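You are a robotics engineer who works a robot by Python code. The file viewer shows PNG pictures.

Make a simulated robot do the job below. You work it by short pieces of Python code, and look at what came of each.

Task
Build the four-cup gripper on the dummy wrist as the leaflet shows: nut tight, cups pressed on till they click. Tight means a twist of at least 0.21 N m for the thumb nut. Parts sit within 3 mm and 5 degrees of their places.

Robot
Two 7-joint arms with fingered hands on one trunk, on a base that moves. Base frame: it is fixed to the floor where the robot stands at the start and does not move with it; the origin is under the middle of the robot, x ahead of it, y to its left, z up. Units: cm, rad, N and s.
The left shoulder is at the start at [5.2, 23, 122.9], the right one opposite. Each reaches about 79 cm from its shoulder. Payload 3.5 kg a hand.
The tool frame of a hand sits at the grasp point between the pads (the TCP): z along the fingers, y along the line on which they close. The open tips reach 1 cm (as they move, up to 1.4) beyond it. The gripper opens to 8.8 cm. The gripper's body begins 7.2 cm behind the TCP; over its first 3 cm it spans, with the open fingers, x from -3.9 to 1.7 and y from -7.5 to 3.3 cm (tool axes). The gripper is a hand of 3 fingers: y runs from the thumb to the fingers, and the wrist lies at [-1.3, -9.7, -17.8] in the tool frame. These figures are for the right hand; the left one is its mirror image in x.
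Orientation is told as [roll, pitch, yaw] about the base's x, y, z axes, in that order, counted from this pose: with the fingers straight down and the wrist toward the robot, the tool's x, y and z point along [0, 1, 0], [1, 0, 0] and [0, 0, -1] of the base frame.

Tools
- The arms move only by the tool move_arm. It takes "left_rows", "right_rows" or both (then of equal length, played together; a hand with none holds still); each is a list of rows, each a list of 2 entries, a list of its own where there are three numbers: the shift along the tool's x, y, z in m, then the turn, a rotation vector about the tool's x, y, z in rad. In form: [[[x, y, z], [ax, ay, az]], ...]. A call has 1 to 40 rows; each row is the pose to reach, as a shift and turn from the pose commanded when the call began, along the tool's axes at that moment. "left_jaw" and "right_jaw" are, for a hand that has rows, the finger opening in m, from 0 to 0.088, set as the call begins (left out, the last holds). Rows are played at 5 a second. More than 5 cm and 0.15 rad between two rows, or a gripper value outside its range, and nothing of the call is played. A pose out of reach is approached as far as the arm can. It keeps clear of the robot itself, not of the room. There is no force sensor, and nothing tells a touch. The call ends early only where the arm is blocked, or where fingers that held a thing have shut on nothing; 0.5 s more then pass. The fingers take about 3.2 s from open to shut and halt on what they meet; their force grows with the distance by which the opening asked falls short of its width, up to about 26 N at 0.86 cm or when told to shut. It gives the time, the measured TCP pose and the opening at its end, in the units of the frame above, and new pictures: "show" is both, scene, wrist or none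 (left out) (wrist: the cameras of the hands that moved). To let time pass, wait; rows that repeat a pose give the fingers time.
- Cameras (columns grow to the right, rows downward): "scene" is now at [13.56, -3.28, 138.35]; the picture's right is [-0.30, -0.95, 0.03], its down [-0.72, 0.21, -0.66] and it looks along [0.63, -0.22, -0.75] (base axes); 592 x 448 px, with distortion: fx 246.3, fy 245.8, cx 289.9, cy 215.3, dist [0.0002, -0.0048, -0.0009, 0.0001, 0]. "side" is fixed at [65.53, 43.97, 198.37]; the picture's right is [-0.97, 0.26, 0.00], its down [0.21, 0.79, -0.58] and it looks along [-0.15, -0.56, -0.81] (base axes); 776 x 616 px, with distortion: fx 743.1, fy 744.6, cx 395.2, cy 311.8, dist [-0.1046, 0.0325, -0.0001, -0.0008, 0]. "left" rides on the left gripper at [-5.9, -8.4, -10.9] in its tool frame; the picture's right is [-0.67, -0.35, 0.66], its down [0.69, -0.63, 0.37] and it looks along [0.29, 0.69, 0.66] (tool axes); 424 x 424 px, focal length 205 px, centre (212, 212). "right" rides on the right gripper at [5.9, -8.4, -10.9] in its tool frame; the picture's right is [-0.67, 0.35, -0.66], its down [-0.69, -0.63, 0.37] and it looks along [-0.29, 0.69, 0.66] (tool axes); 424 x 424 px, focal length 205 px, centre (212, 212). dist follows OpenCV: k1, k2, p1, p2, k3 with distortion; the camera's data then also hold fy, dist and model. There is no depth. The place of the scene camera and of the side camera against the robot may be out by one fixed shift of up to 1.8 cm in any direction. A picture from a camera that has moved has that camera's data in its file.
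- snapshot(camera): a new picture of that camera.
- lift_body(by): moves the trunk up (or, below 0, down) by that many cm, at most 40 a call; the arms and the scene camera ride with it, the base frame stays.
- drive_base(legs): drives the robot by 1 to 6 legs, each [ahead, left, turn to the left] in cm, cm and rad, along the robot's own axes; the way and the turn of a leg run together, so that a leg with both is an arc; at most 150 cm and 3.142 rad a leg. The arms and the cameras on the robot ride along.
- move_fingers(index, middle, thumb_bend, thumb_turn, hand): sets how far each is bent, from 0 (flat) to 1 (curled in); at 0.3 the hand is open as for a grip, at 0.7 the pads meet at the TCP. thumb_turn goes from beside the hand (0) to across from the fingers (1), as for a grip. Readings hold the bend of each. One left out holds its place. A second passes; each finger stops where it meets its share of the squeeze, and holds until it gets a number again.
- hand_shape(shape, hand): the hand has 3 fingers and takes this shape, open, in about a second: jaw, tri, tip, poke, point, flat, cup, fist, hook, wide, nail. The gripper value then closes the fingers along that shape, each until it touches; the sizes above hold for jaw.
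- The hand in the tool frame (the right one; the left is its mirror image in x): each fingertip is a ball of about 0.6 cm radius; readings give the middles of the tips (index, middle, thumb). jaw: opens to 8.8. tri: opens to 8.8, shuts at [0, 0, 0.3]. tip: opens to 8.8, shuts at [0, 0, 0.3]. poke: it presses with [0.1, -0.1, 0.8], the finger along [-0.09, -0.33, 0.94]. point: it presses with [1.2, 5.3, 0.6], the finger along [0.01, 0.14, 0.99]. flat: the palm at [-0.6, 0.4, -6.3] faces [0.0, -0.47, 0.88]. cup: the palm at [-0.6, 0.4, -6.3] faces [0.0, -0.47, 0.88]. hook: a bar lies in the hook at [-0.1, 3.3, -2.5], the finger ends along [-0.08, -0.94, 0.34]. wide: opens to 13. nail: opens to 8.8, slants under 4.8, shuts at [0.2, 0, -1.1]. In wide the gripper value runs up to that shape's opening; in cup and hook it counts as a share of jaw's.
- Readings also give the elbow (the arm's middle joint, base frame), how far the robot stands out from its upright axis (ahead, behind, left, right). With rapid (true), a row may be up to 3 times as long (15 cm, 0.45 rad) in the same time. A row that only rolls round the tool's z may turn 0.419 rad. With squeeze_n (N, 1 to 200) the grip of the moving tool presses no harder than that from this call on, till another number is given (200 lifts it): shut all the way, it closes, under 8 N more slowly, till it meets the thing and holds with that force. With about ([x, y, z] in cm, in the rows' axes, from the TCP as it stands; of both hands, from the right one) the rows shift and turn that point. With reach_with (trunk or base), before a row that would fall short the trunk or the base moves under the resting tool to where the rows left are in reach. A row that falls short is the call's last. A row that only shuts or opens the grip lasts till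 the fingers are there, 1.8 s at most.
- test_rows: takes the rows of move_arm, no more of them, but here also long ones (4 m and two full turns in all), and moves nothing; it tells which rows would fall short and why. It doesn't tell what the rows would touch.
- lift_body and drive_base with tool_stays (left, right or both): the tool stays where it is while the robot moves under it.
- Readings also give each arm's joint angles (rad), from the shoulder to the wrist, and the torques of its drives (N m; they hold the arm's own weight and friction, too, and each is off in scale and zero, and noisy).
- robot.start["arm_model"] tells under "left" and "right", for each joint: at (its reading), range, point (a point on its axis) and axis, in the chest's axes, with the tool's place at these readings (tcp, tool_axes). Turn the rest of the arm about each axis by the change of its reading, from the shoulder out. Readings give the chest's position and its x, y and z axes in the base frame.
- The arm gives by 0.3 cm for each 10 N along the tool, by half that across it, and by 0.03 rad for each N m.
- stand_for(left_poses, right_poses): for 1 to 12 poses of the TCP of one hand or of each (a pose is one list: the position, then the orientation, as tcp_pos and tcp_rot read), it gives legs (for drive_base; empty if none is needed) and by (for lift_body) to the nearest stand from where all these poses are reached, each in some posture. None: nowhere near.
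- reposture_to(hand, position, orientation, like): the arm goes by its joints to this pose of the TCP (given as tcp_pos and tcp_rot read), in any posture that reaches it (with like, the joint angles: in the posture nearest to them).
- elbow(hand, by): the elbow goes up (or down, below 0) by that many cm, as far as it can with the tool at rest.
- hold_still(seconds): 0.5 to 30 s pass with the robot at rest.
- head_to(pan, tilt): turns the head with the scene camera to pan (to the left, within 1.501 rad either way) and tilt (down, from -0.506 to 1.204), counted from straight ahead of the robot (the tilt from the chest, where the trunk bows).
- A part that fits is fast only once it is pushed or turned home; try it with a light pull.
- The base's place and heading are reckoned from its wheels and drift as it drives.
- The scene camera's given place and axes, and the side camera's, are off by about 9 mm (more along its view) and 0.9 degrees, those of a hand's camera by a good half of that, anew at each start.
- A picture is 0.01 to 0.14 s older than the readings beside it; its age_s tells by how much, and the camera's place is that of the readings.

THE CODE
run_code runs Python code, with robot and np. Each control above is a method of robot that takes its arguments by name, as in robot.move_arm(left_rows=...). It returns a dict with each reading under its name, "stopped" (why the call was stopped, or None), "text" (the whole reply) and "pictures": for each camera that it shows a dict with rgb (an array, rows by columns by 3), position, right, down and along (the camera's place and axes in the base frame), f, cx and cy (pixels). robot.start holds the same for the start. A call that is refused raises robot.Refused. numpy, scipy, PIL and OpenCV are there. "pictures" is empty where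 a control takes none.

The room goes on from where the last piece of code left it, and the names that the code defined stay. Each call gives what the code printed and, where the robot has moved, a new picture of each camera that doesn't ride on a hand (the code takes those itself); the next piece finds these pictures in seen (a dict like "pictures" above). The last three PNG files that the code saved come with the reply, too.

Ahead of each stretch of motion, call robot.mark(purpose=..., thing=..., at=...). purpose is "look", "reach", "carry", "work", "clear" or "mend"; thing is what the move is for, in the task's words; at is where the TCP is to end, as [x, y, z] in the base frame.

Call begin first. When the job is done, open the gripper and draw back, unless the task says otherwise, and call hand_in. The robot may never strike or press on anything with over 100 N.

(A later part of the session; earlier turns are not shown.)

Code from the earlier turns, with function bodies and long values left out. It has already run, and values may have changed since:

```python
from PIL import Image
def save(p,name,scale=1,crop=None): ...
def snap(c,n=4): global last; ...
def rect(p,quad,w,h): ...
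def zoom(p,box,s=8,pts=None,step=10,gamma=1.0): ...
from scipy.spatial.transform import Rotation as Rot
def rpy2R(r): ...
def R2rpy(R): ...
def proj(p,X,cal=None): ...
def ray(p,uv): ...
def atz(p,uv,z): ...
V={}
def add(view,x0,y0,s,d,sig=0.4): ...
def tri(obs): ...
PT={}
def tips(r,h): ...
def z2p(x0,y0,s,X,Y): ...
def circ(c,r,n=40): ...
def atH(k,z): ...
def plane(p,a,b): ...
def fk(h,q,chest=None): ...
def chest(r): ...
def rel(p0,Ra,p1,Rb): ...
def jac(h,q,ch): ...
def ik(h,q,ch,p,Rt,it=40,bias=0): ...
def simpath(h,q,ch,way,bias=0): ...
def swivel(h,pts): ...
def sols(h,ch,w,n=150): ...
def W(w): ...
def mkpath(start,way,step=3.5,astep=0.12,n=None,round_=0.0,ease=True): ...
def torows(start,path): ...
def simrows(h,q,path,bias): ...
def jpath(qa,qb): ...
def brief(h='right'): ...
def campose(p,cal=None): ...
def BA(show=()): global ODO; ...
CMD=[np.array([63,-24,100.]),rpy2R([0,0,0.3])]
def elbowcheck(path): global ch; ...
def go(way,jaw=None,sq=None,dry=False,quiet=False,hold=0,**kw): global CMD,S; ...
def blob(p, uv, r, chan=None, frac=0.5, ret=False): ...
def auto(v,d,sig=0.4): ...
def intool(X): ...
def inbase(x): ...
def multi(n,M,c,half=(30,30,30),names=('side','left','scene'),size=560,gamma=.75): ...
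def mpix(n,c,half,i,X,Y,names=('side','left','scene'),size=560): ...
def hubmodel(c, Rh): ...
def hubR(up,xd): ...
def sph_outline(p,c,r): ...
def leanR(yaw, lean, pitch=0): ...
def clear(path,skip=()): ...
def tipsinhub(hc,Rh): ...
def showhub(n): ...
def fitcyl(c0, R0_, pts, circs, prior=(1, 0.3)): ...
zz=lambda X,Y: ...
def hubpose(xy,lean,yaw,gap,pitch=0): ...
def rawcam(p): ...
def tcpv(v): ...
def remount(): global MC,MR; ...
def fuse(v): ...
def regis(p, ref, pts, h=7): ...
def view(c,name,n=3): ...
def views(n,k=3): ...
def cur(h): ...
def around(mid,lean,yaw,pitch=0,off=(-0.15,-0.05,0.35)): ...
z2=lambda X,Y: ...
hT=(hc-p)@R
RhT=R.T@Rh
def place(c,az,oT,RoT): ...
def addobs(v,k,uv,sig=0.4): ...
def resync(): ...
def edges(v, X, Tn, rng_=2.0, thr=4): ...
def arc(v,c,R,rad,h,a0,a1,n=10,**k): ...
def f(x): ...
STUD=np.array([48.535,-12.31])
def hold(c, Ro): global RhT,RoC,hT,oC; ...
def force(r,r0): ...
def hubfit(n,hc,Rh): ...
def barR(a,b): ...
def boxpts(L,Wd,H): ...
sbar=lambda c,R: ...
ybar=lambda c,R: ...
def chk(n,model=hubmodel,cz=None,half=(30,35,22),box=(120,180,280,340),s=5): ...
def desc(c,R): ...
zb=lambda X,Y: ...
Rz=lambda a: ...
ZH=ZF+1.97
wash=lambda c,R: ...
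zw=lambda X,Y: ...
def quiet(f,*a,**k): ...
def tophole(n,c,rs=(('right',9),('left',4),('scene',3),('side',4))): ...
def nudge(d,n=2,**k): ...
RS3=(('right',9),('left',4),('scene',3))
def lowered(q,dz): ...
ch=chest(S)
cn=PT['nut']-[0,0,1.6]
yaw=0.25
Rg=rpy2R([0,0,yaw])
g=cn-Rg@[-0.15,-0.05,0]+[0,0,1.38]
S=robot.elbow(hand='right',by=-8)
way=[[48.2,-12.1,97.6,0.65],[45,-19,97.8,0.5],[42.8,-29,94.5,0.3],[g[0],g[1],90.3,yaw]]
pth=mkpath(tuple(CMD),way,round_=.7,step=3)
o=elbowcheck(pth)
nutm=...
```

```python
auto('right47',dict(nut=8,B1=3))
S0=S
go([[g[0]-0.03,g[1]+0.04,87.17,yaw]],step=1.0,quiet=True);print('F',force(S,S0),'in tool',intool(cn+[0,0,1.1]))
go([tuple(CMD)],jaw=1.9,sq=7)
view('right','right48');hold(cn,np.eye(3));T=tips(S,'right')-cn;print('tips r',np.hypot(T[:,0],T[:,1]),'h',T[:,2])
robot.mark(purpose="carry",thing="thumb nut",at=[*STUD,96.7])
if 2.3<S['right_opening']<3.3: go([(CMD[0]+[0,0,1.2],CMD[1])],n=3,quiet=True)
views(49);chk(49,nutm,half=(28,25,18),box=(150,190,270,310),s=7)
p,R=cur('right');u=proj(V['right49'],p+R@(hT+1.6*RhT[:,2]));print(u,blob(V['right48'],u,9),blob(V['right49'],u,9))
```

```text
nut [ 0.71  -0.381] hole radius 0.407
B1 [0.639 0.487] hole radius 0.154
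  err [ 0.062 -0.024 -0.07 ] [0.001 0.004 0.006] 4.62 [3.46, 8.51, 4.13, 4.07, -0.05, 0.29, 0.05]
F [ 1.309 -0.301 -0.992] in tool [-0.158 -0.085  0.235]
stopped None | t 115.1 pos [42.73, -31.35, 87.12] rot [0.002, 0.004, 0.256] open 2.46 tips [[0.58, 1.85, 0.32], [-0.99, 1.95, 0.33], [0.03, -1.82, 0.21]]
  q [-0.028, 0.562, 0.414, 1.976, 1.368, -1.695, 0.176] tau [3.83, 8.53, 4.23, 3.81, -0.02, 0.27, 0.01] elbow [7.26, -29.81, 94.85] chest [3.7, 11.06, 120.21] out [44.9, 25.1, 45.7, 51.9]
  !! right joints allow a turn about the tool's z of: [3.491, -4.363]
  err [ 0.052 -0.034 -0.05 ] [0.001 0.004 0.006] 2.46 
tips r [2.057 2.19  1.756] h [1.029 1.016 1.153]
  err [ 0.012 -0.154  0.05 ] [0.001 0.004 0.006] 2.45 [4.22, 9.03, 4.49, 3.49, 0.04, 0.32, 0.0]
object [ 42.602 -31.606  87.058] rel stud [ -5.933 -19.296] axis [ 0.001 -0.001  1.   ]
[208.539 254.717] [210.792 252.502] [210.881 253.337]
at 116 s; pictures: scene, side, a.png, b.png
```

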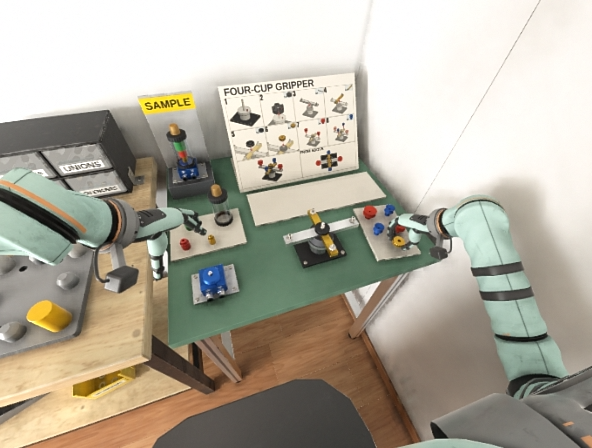

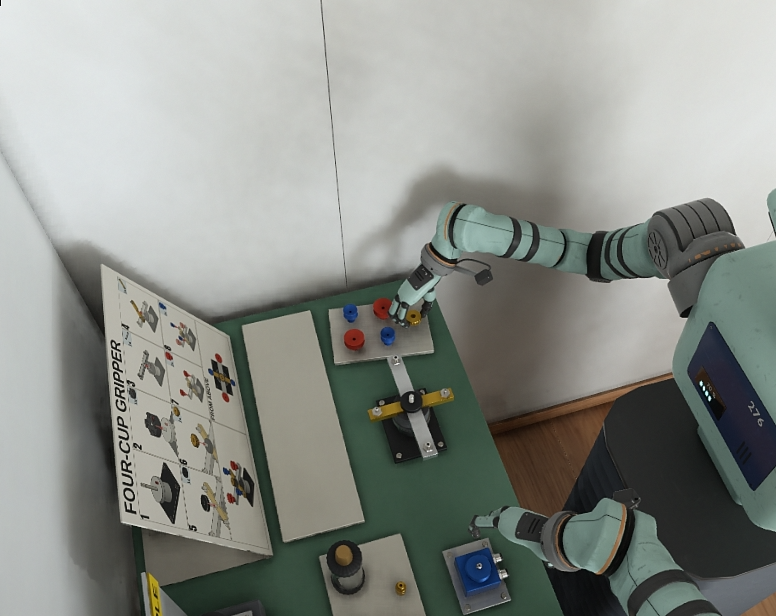

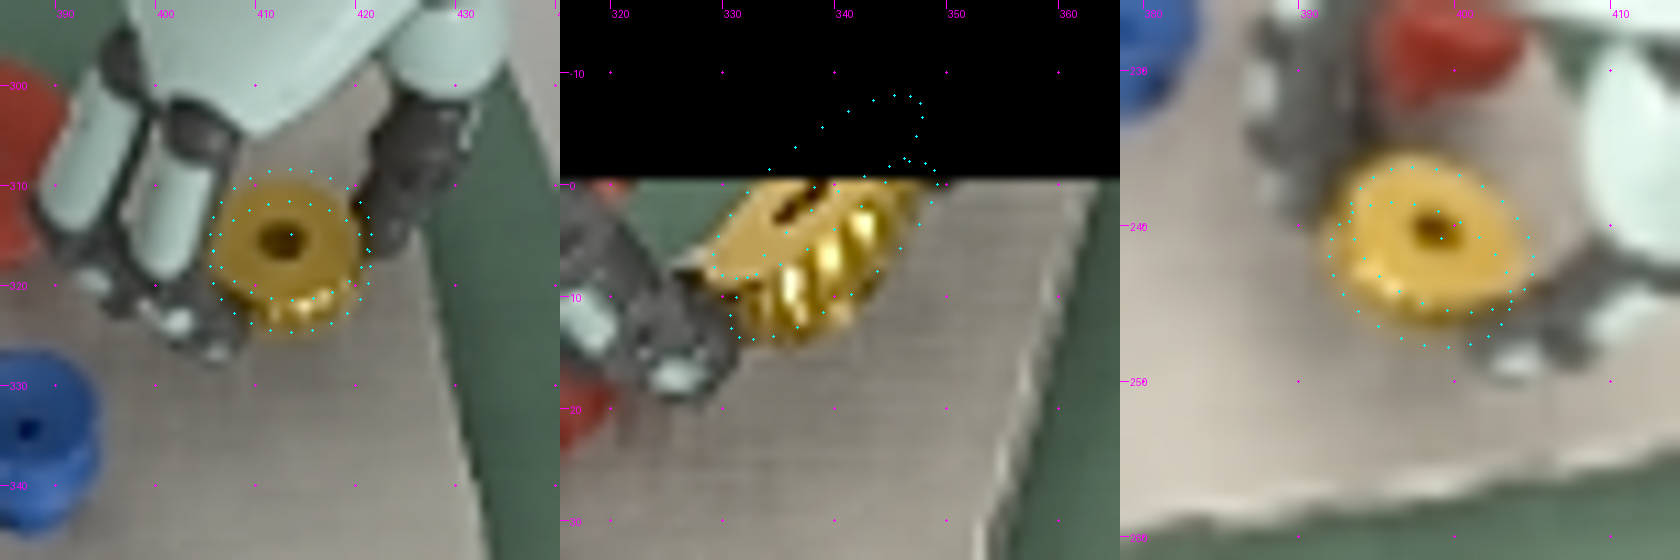

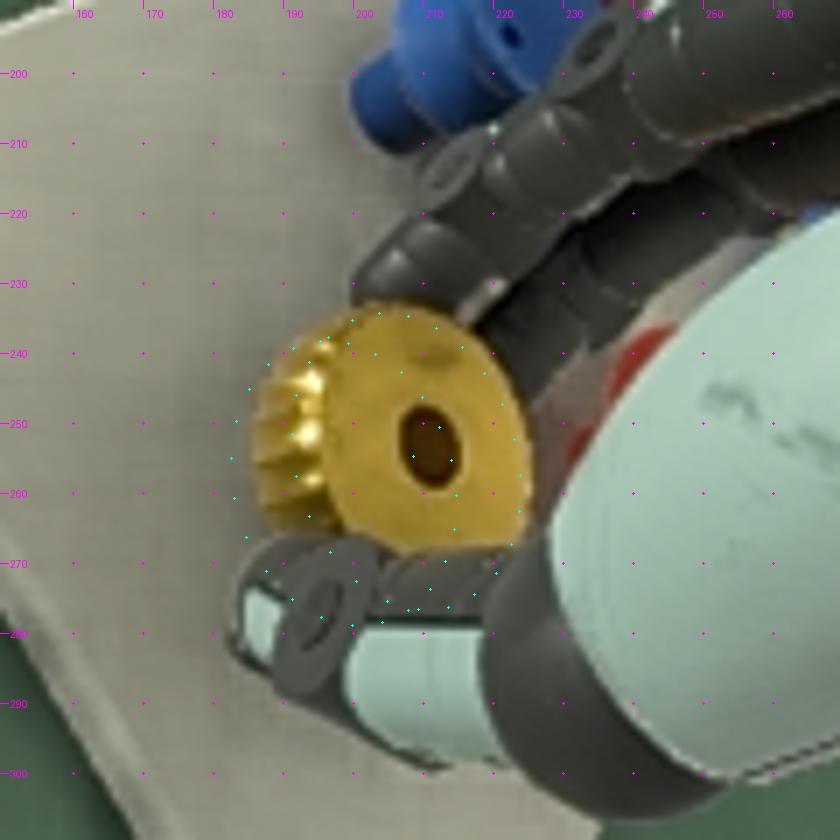

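```python
p,R=cur('right');h=tophole(49,p+R@(hT+1.6*RhT[:,2]),(('right',9),('side',4),('scene',3)))
hold(h-[0,0,1.6],np.eye(3));print(hT)
NAZ=1.8
way=[place([42.8,-30.5,91],0.05,hT,RhT),place([44.5,-23,96.6],0.6,hT,RhT),place([47.5,-14.5,97],1.5,hT,RhT),place([*STUD,96.0],NAZ,hT,RhT)]
pth=mkpath(tuple(CMD),way,round_=1,step=2);o=elbowcheck(pth);clear(pth);go(way,dry=True,round_=1,step=2)
if o[:,0].min()>-37.5:
    go(way,round_=1,step=2);views(50);chk(50,nutm,half=(28,30,20),box=(150,190,270,310),s=7)
    p,R=cur('right');h=tophole(50,p+R@(hT+1.6*RhT[:,2]),RS3)
```

```text
hole [ 42.814 -31.644  88.677] rel [ -5.721 -19.334] vs model [ 0.21  -0.035  0.019] res [-0.3 -0.1 -0.3 -0.6  0.1 -0.2] [210.881 253.337]
[-0.234  0.063  1.303]
elbow y min -35.7 (worst -43.1) wrist y -34.8 elbow z 95.9 swivel end 50 err 0.000 q [ 0.78  0.78 -0.32  1.54  2.57 -2.42 -0.43]
{'R2': (3.4, 10), 'B1': (2.9, 9)}
elbow y min -35.7 (worst -43.1) wrist y -34.8 elbow z 95.9 swivel end 50 err 0.000 q [ 0.78  0.78 -0.32  1.54  2.57 -2.42 -0.43]
21 every row is in reach
stopped None | t 120.7 pos [48.47, -12.56, 97.27] rot [0.005, 0.001, 2.054] open 2.39 tips [[0.58, 1.85, 0.32], [-0.99, 1.95, 0.33], [0.03, -1.82, 0.21]]
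  q [0.777, 0.796, -0.319, 1.564, 2.58, -2.407, -0.419] tau [11.59, 7.94, 6.12, 2.55, 0.13, 0.37, 0.08] elbow [28.6, -30.83, 106.2] chest [3.86, 10.99, 120.09] out [55.1, 25.1, 45.8, 49.6]
  !! right joints allow a turn about the tool's z of: [2.443, -0.524]
  err [ 0.112 -0.091 -0.034] [ 0.001  0.003 -0.002] 2.39 
object [ 48.564 -12.408  95.954] rel stud [ 0.029 -0.098] axis [ 0.003 -0.001  1.   ]
hole [ 48.532 -12.395  97.531] rel [-0.003 -0.085] vs model [-0.036  0.015 -0.023] res [-0.6 -0.6 -1.   0.5  0.1 -1.1] [210.874 253.322]
at 121 s; pictures: scene, side, a.png, b.png
```

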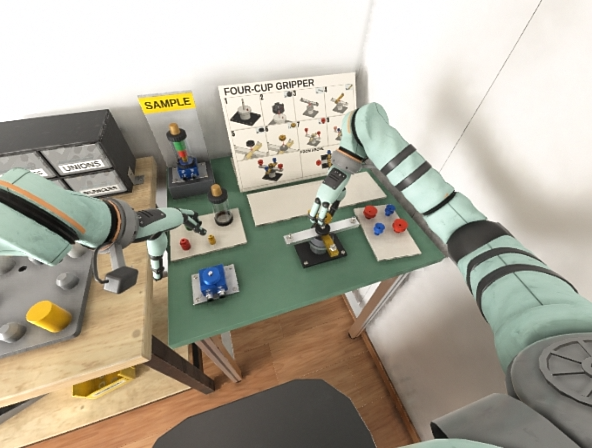

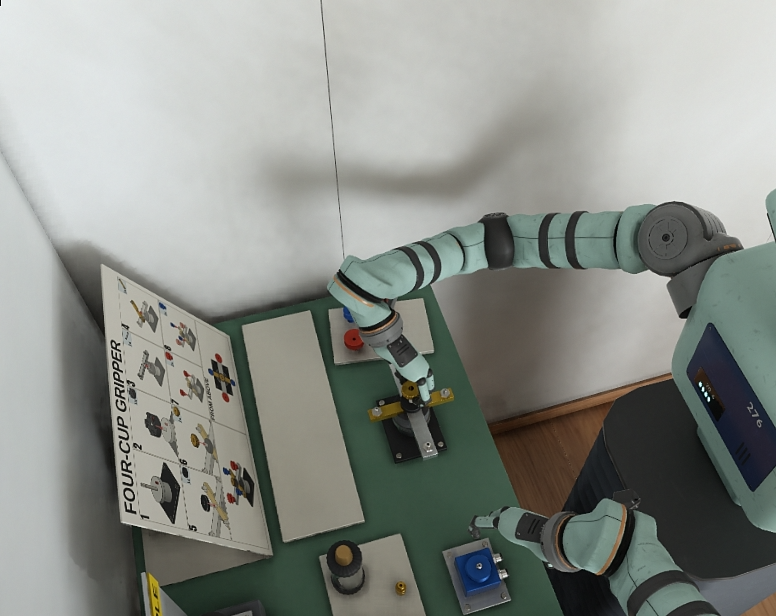

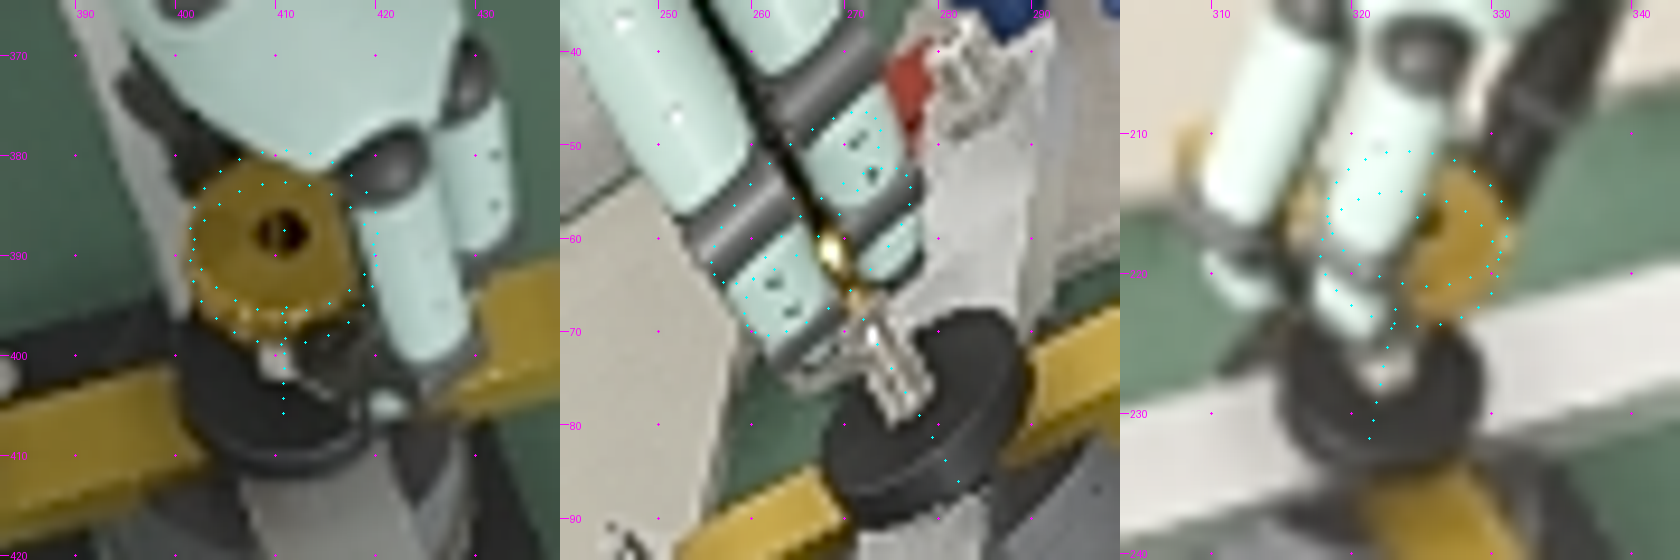

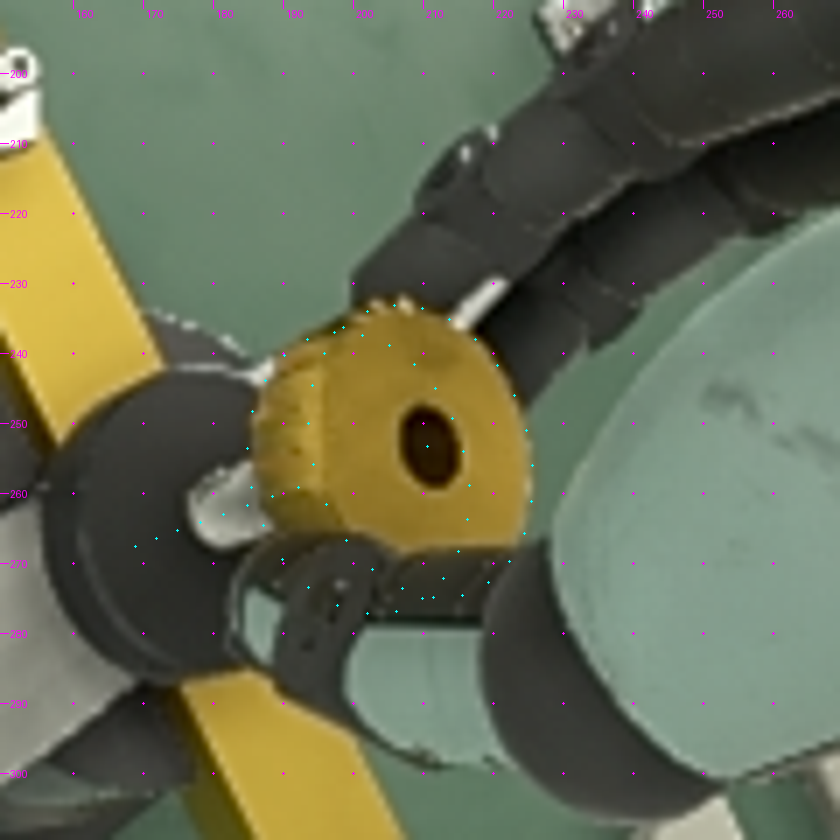

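```python
RS2=(('right',9),('side',4));S0=S
u0=blob(V['right50'],(210.9,253.3),9)
def nutstate(n,rs=RS2):
    views(n,2);p,R=cur('right');c=p+R@(hT+1.6*RhT[:,2]);h=tophole(n,c,rs);u=blob(V['right%d'%n],u0,9);print('  in-hand shift',u-u0,'tcp',p);return h,u-u0
nudge([-0.03,0.04,-0.6],3);h,du=nutstate(51);n_=51
if np.linalg.norm(h[:2]-STUD)<0.15 and np.linalg.norm(du)<0.7:
    nudge([*(0.6*(STUD-h[:2])),-0.35],2);h,du=nutstate(52);n_=52
chk(n_,nutm,half=(28,30,20),box=(150,190,270,310),s=7)
```

```text
err [ 0.152 -0.111 -0.114] [ 0.003  0.001 -0.005] 2.39 [11.78, 7.39, 5.86, 2.65, 0.18, 0.32, 0.03]
F [-0.141 -0.519  0.674]
hole [ 48.581 -12.362  96.93 ] rel [ 0.046 -0.052] vs model [ 0.007 -0.001  0.012] res [ 0.   0.   0.1 -0. ] [210.713 253.258]
  in-hand shift [-0.161 -0.064] tcp [ 48.396 -12.519  96.621]
  err [ 0.07  -0.062 -0.104] [ 0.003  0.001 -0.005] 2.39 [11.64, 7.28, 5.85, 2.27, 0.16, 0.24, 0.0]
F [-0.304 -0.425  1.107]
hole [ 48.526 -12.318  96.495] rel [-0.009 -0.008] vs model [ 0.003 -0.018  0.031] res [ 0.   0.   0.1 -0. ] [210.719 253.26 ]
  in-hand shift [-0.154 -0.062] tcp [ 48.345 -12.458  96.167]
object [ 48.521 -12.298  94.863] rel stud [-0.014  0.012] axis [ 0.001 -0.001  1.   ]
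at 123 s; pictures: scene, side, a.png, b.png
```

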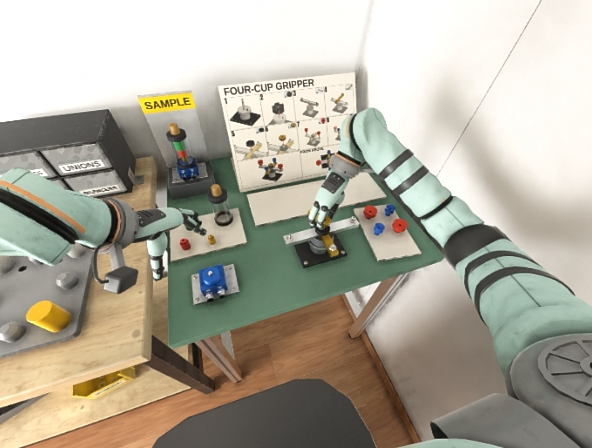

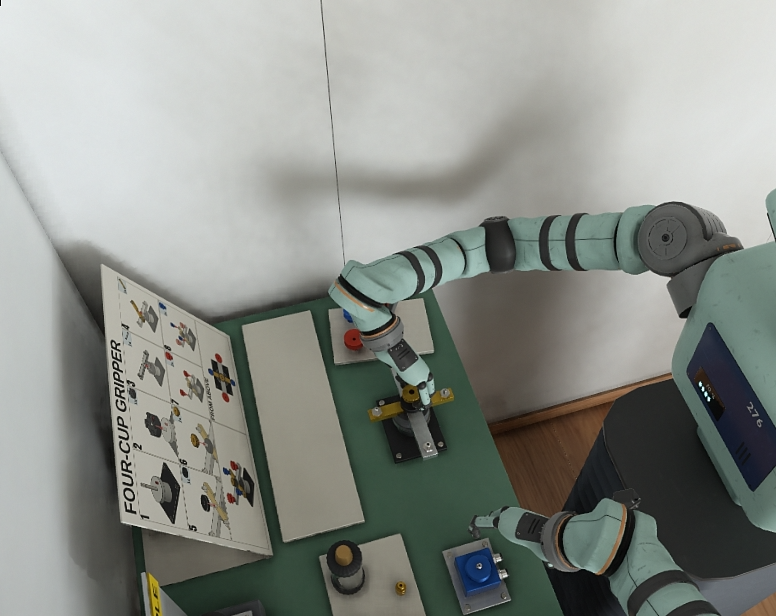

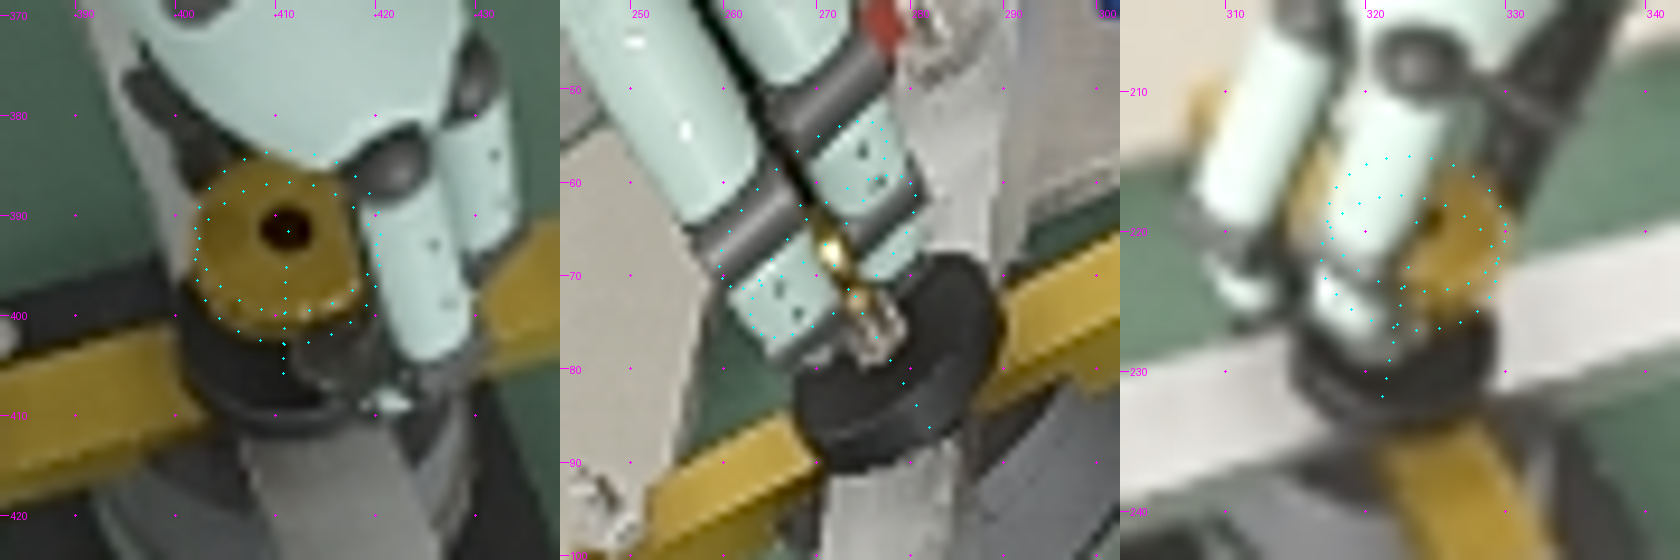

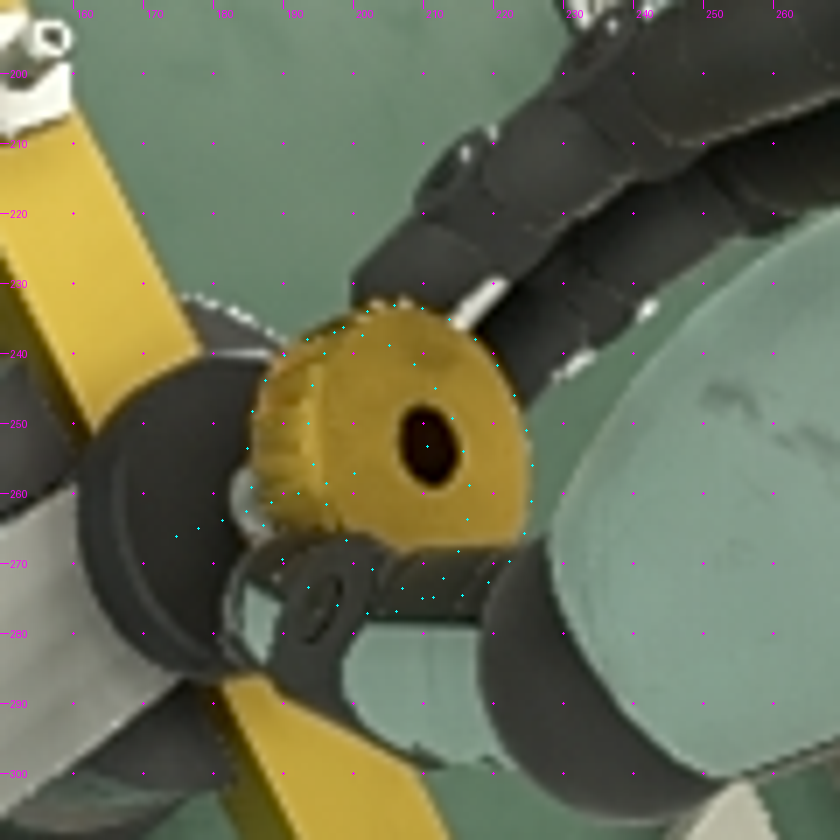

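```python
n_=52
for i in range(3):
    nudge([0,0,-0.4],2);n_+=1;h,du=nutstate(n_)
    if np.linalg.norm(du)>0.8 or force(S,S0)[2]>3: break
chk(n_,nutm,half=(28,30,20),box=(150,190,270,310),s=7)
```

```text
err [ 0.06  -0.082 -0.004] [ 0.003  0.001 -0.005] 2.39 [11.9, 7.56, 5.8, 2.48, 0.22, 0.28, 0.04]
F [ 0.289 -0.186  0.467]
hole [ 48.524 -12.28   96.174] rel [-0.011  0.03 ] vs model [ 0.006  0.045 -0.034] res [-0.  -0.1 -0.2  0. ] [210.724 253.266]
  in-hand shift [-0.15  -0.056] tcp [ 48.34  -12.483  95.911]
  err [ 0.15  -0.112 -0.014] [ 0.003  0.001 -0.005] 2.39 [11.93, 7.77, 6.01, 2.74, 0.22, 0.28, 0.07]
F [ 0.551  0.288 -0.261]
hole [ 48.533 -12.302  95.866] rel [-0.002  0.008] vs model [-0.013 -0.001 -0.   ] res [ 0.  0.  0. -0.] [210.471 253.057]
  in-hand shift [-0.403 -0.265] tcp [ 48.368 -12.459  95.57 ]
  err [ 0.01  -0.032  0.146] [ 0.004 -0.001 -0.007] 2.41 [9.29, 6.52, 3.57, 1.58, -0.24, -0.19, -0.01]
F [ 1.137 -0.99   8.1  ]
hole [ 48.55  -12.349  95.844] rel [ 0.015 -0.039] vs model [ 0.02  -0.026  0.178] res [ 0.   0.   0.1 -0. ] [212.15  253.026]
  in-hand shift [ 1.277 -0.296] tcp [ 48.352 -12.482  95.369]
object [ 48.53  -12.319  94.066] rel stud [-0.005 -0.009] axis [ 0.    -0.003  1.   ]
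at 125 s; pictures: scene, side, a.png, b.png
```

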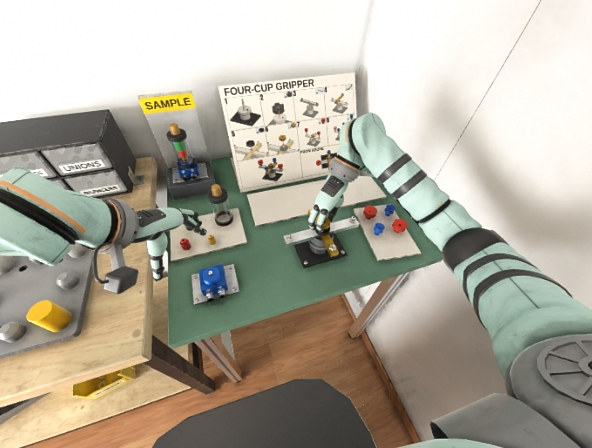

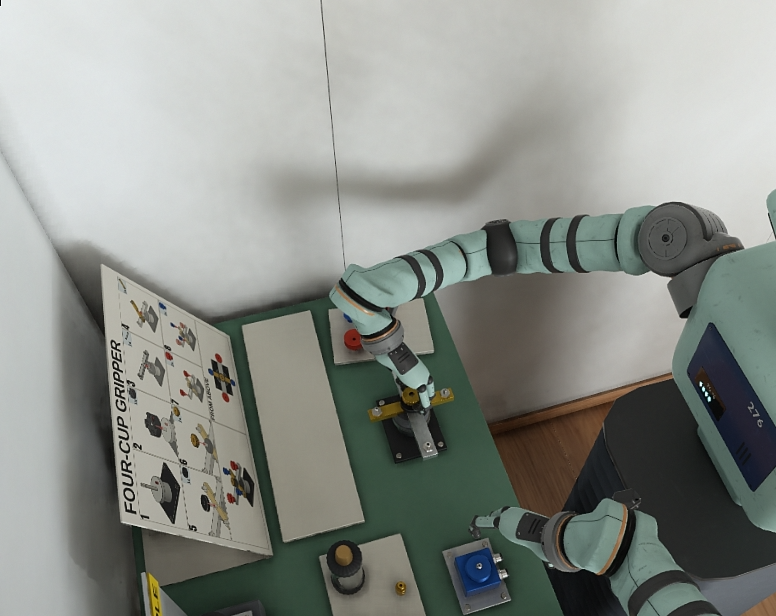

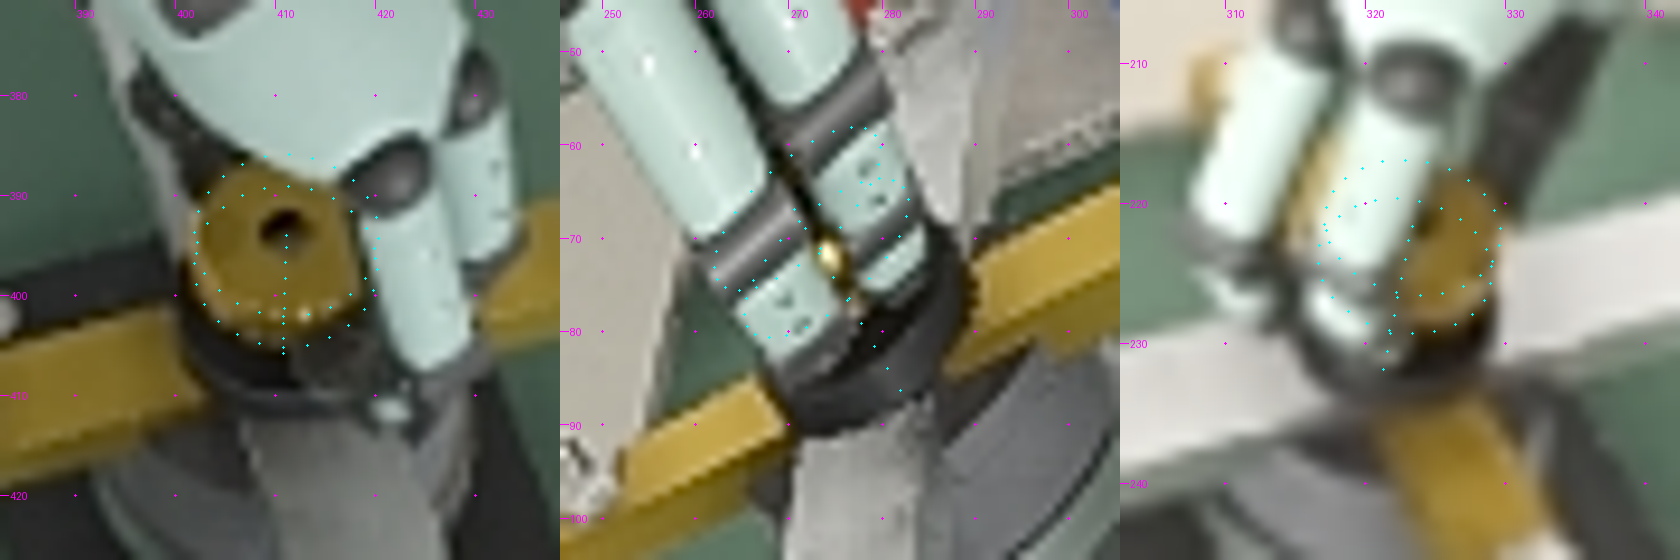

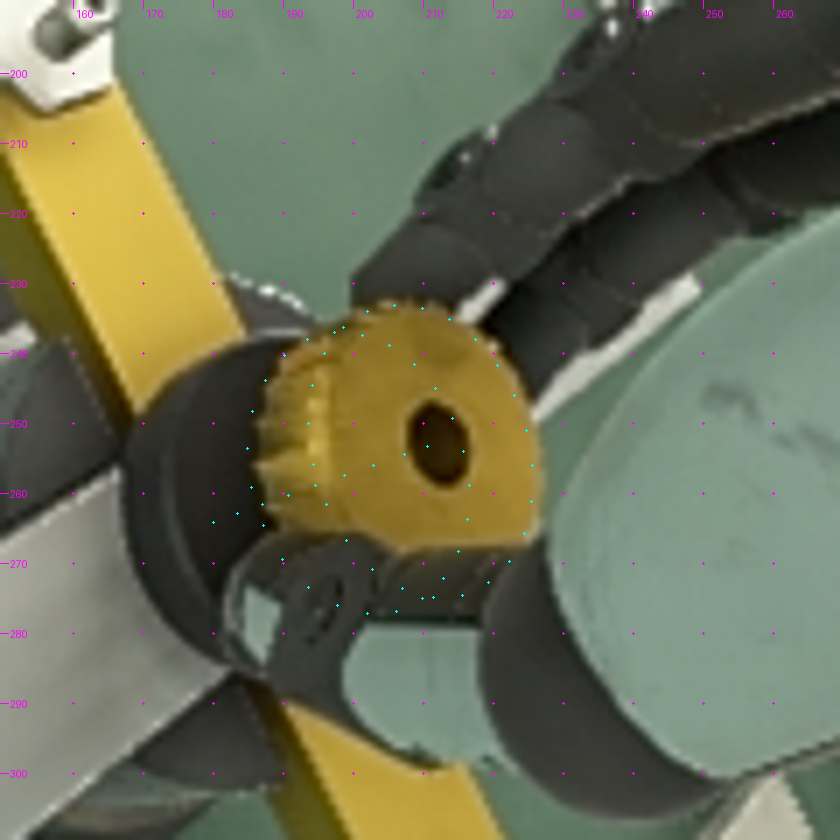

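```python
import inspect
brief()
print(CMD, hT, RhT, NAZ)
```

```text
stopped None | t 124.7 pos [48.31, -12.43, 95.3] rot [0.0, 0.001, 2.049] open 2.41 tips [[0.58, 1.85, 0.32], [-0.9, 1.87, 0.31], [0.03, -1.82, 0.21]]
  q [0.74, 0.763, -0.307, 1.552, 2.52, -2.398, -0.457] tau [9.29, 6.52, 3.57, 1.58, -0.24, -0.19, -0.01] elbow [28.35, -30.05, 104.73] chest [3.76, 11.07, 119.95] out [55.0, 25.1, 45.8, 49.1]
  !! right joints allow a turn about the tool's z of: [3.142, -3.316]
[array([ 48.3  , -12.398,  95.154]), array([[-0.885, -0.466, -0.001],
       [-0.466,  0.885, -0.004],
       [ 0.003, -0.004, -1.   ]])] [-0.234  0.063  1.303] [[-0.253  0.968  0.003]
 [ 0.968  0.253 -0.004]
 [-0.004  0.002 -1.   ]] 1.8
at 125 s; pictures: none, as the robot has not moved
```

```python
h,du=nutstate(56)
chk(56,nutm)
Image.fromarray(V['right56']['rgb']).resize((848,848)).save('c.png')
def arc(az0,az1,z0,z1,oT,RoT,c=None,da=0.14):
    c=STUD if c is None else c
    n=int(np.ceil(abs(az1-az0)/da))
    return [place([*c,z0+(z1-z0)*t],az0+(az1-az0)*t,oT,RoT) for t in np.linspace(0,1,n+1)[1:]]
print(place([*STUD,93.85],1.8,hT,RhT))
pa=arc(1.8,-0.65,93.85,93.8,hT,RhT)
o=elbowcheck(pa);print(np.round(o,1))
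print(robot.test_rows(right_rows=torows(CMD,pa))['text'])
print(robot.start['arm_model']['right'])
print(S['text'])
```

```text
hole [ 48.55  -12.348  95.843] rel [ 0.015 -0.038] vs model [ 0.02  -0.025  0.177] res [ 0.   0.   0.1 -0. ] [212.149 253.025]
  in-hand shift [ 1.275 -0.297] tcp [ 48.352 -12.482  95.369]
object [ 48.53  -12.319  94.066] rel stud [-0.005 -0.009] axis [ 0.    -0.003  1.   ]
(array([ 48.358, -12.469,  95.154]), array([[-0.885, -0.466, -0.001],
       [-0.466,  0.885, -0.004],
       [ 0.003, -0.004, -1.   ]]))
elbow y min -30.6 (worst -39.7) wrist y -22.0 elbow z 94.9 swivel end 29 err 0.000 q [ 0.44  0.43 -0.23  2.2   1.1  -2.55  1.82]
[[-30.2 -35.6 -21.  103.7  46.9   0. ]
 [-30.3 -36.4 -21.5 102.8  45.    0. ]
 [-30.5 -37.1 -21.9 101.9  43.4   0. ]
 [-30.5 -37.8 -22.  101.2  42.1   0. ]
 [-30.6 -38.3 -22.  100.5  41.    0. ]
 [-30.6 -38.8 -21.8  99.8  40.2   0. ]
 [-30.6 -39.2 -21.4  99.3  39.6   0. ]
 [-30.5 -39.5 -20.9  98.8  39.3   0. ]
 [-30.4 -39.6 -20.2  98.3  39.    0. ]
 [-30.3 -39.7 -19.3  98.   38.9   0. ]
 [-30.1 -39.6 -18.4  97.7  38.8   0. ]
 [-29.8 -39.4 -17.3  97.4  38.6   0. ]
 [-29.4 -39.1 -16.1  97.2  38.4   0. ]
 [-28.9 -38.7 -14.8  96.9  37.9   0. ]
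 [-28.1 -38.1 -13.5  96.6  36.9   0. ]
 [-27.  -37.5 -12.2  96.2  35.4   0. ]
 [-25.6 -36.7 -10.9  95.7  32.9   0. ]
 [-23.6 -35.8  -9.6  94.9  29.1   0. ]]
every row is in reach
right fingertips at the last pose, as now bent (base frame): [[50.4, -12.3, 94.7], [49.9, -13.6, 94.7], [46.9, -11.4, 94.9]]
{'at': [2.16089, 0.08255, 1.4371, 2.3644, 0.49026, 2.52148, 0.1789], 'range': [[-1.15192, 2.96706], [-0.40143, 2.56563], [-2.56563, 2.56563], [0.03491, 2.51327], [-2.86234, 2.86234], [-2.86234, 2.86234], [-3.00197, 3.00197]], 'point': [[3.68, -17.21, 0.11], [5.32, -23.03, 3.08], [12.64, -19.72, 7.21], [30.01, -14.46, 18.31], [27.24, -23.36, 20.55], [17.4, -40.12, 21.12], [21.1, -40.13, 17.04]], 'axis': [[-0.0008, -0.9551, 0.2962], [0.5585, -0.2462, -0.7921], [0.8101, 0.367, 0.4572], [0.5773, -0.3635, -0.7312], [-0.5058, -0.8621, 0.0292], [0.4494, -0.8528, -0.2661], [0.6715, -0.0015, -0.741]], 'slides': [False, False, False, False, False, False, False], 'tcp': [28.66, -38.88, 4.28], 'tool_axes': [[0.0008, 1.0, -0.0013], [0.9959, -0.0007, 0.0903], [0.0903, -0.0013, -0.9959]]}
clock: 124.7
left_tcp_pos: [42.8, 16.78, 103.88]
left_tcp_rot: [0.002, -0.004, -0.752]
left_opening: 8.76
left_shape: jaw
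left_bend: [0.3, 0.3, 0.3, 0.97]
left_fingertips: [[-0.54, 4.87, 0.18], [0.9, 4.98, 0.28], [0.01, -4.96, 0.08]]
left_joint angles: [2.005, 1.066, -1.848, 2.323, 1.264, -0.831, 1.445]
left_joint torques: [12.48, 1.55, 4.29, -0.69, -0.32, 0.22, -0.07]
left_elbow: [32.27, 49.78, 134.5]
right_tcp_pos: [48.31, -12.43, 95.3]
right_tcp_rot: [0.0, 0.001, 2.049]
right_opening: 2.41
right_shape: jaw
right_bend: [0.6, 0.59, 0.6, 1.0]
right_fingertips: [[0.58, 1.85, 0.32], [-0.9, 1.87, 0.31], [0.03, -1.82, 0.21]]
right_joint angles: [0.74, 0.763, -0.307, 1.552, 2.52, -2.398, -0.457]
right_joint torques: [9.29, 6.52, 3.57, 1.58, -0.24, -0.19, -0.01]
right_elbow: [28.35, -30.05, 104.73]
right joints allow a turn about the tool's z of: [3.142, -3.316]
trunk travel left (down, up): [-27.6, 17.8]
robot x, y, heading: [3.91, 11.17, 0.002]
stands out: [55.0, 25.1, 45.8, 49.1]
chest position: [3.76, 11.07, 119.95]
chest axes: [[0.9961, 0.0024, -0.0879], [-0.0024, 1.0, 0.0001], [0.0879, 0.0001, 0.9961]]
head pan, tilt: [-0.309, 0.763]
at 125 s; pictures: scene, side, a.png, b.png, c.png
```

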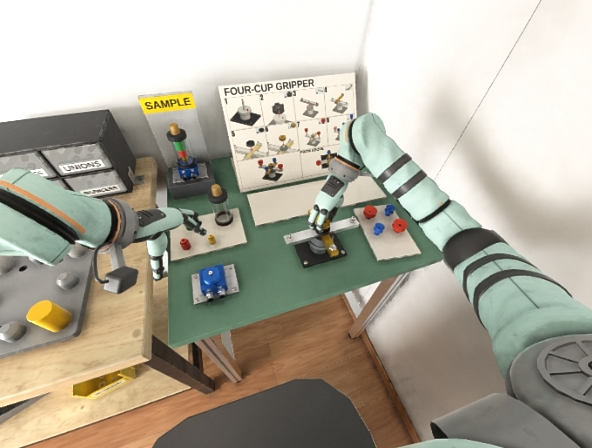

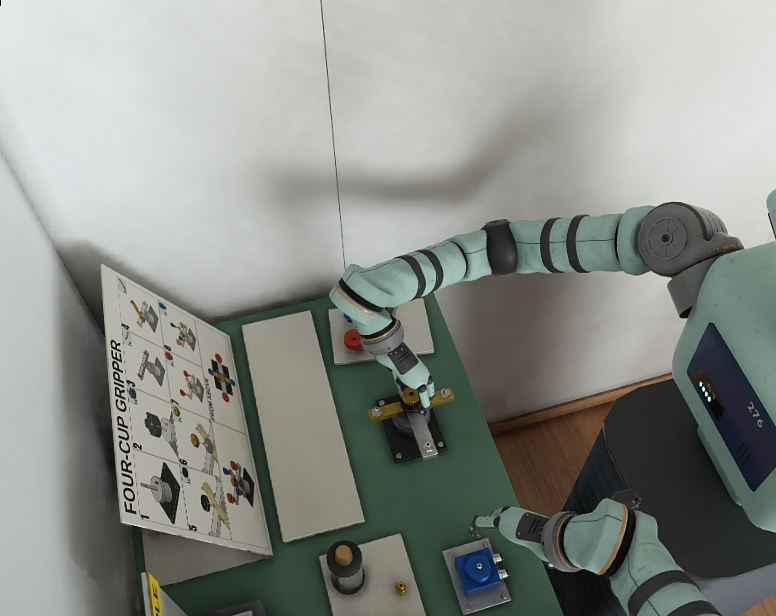

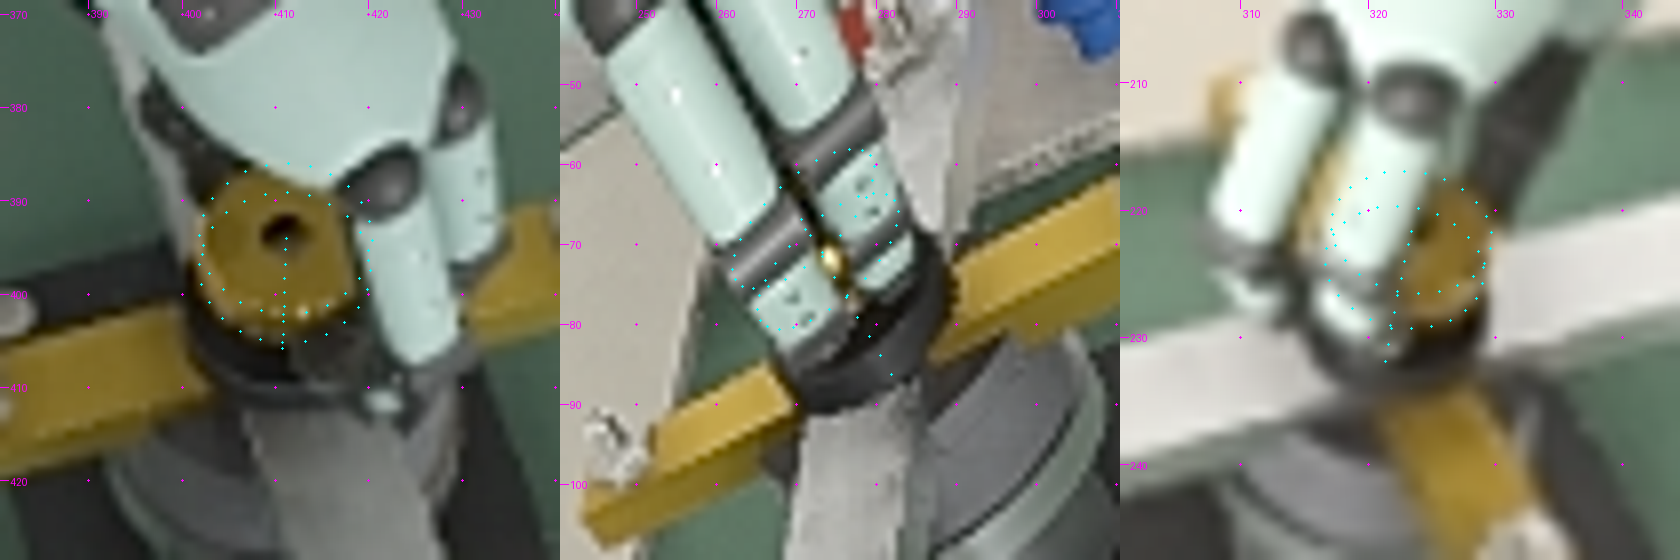

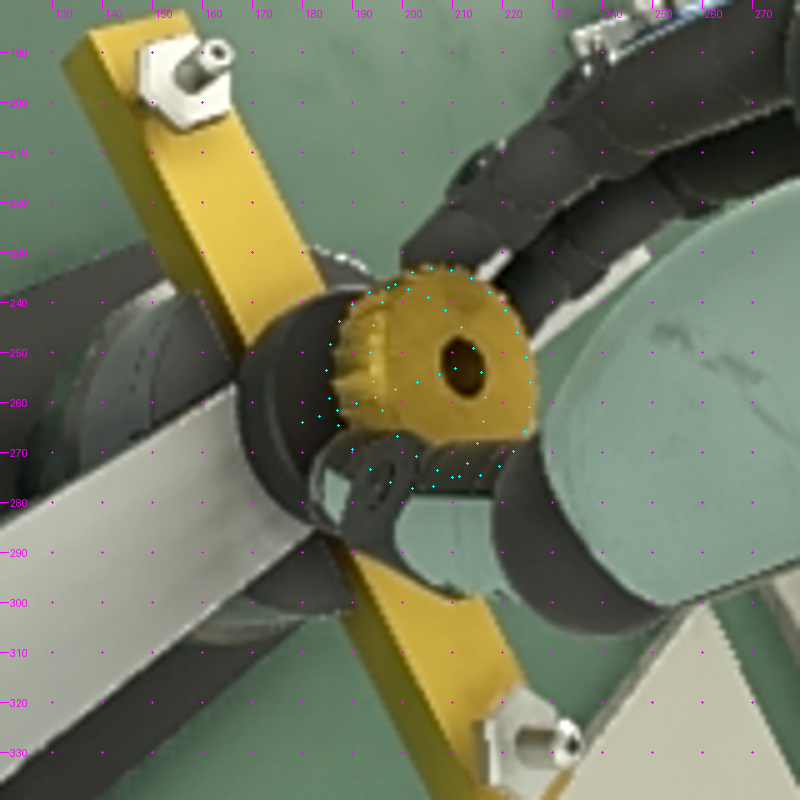

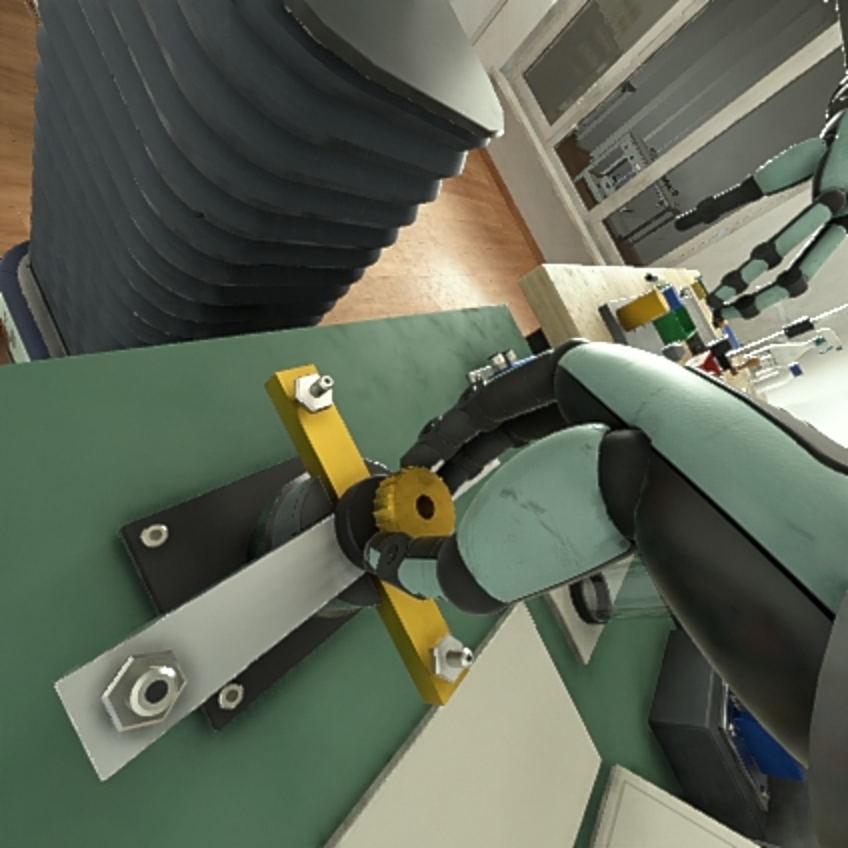

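```python
def arcp(az0,az1,z0,z1,oT,RoT,c=None,c1=None,da=0.145):
    c=np.array(STUD if c is None else c);c1=c if c1 is None else np.array(c1)
    n=int(np.ceil(abs(az1-az0)/da))+1
    w=np.ones(n);w[0]=w[-1]=.5;t=np.cumsum(w)/w.sum()
    return [place([*(c+(c1-c)*u),z0+(z1-z0)*u],az0+(az1-az0)*u,oT,RoT) for u in t]
def play(path,jaw=None,sq=None,quiet=False):
    global S,CMD
    rows=torows(CMD,path);a={}
    if jaw is not None:a['right_jaw']=jaw/100
    if sq is not None:a['squeeze_n']=sq
    S=robot.move_arm(right_rows=rows,**a);CMD=list(path[-1]);p,R=cur('right')
    if not quiet or S['stopped']: brief()
    print('  err',p-CMD[0],Rot.from_matrix(R@CMD[1].T).as_rotvec(),S['right_opening'],S['right_joint torques'] if quiet else '')
    if S['stopped']: CMD=[p,R]
pa=arcp(1.8,-0.65,93.88,93.93,hT,RhT,c=STUD+np.array([-.05,.06]),c1=STUD)
robot.mark(purpose='work',thing='thumb nut',at=[float(v) for v in pa[-1][0]])
play(pa);NAZ=-0.65
h,du=nutstate(57,(('right',9),('left',4),('scene',3)))
chk(57,nutm)
```

```text
stopped None | t 128.6 pos [48.47, -11.91, 95.37] rot [0.004, -0.001, -0.392] open 2.24 tips [[0.51, 1.72, 0.39], [-0.9, 1.87, 0.31], [0.02, -1.81, 0.25]]
  q [0.44, 0.419, -0.223, 2.211, 1.096, -2.553, 1.81] tau [8.47, 3.92, 3.36, 1.94, -0.64, -0.08, 0.1] elbow [21.63, -23.15, 95.03] chest [3.63, 11.16, 120.17] out [49.2, 25.1, 45.9, 41.2]
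  !! right joints allow a turn about the tool's z of: [0.698, -5.76]
  err [-0.1    0.164  0.136] [-0.001 -0.005  0.002] 2.24 
hole [ 48.546 -12.566  95.383] rel [ 0.011 -0.256] vs model [ 0.149 -0.325 -0.234] res [ 0.1 -0.1  1.1  0.1 -0.5 -1.2] [211.985 253.412]
  in-hand shift [1.111 0.09 ] tcp [ 48.433 -12.005  95.321]
object [ 48.404 -12.24   94.018] rel stud [-0.131  0.07 ] axis [-0.004 -0.     1.   ]
at 129 s; pictures: scene, side, a.png, b.png
```

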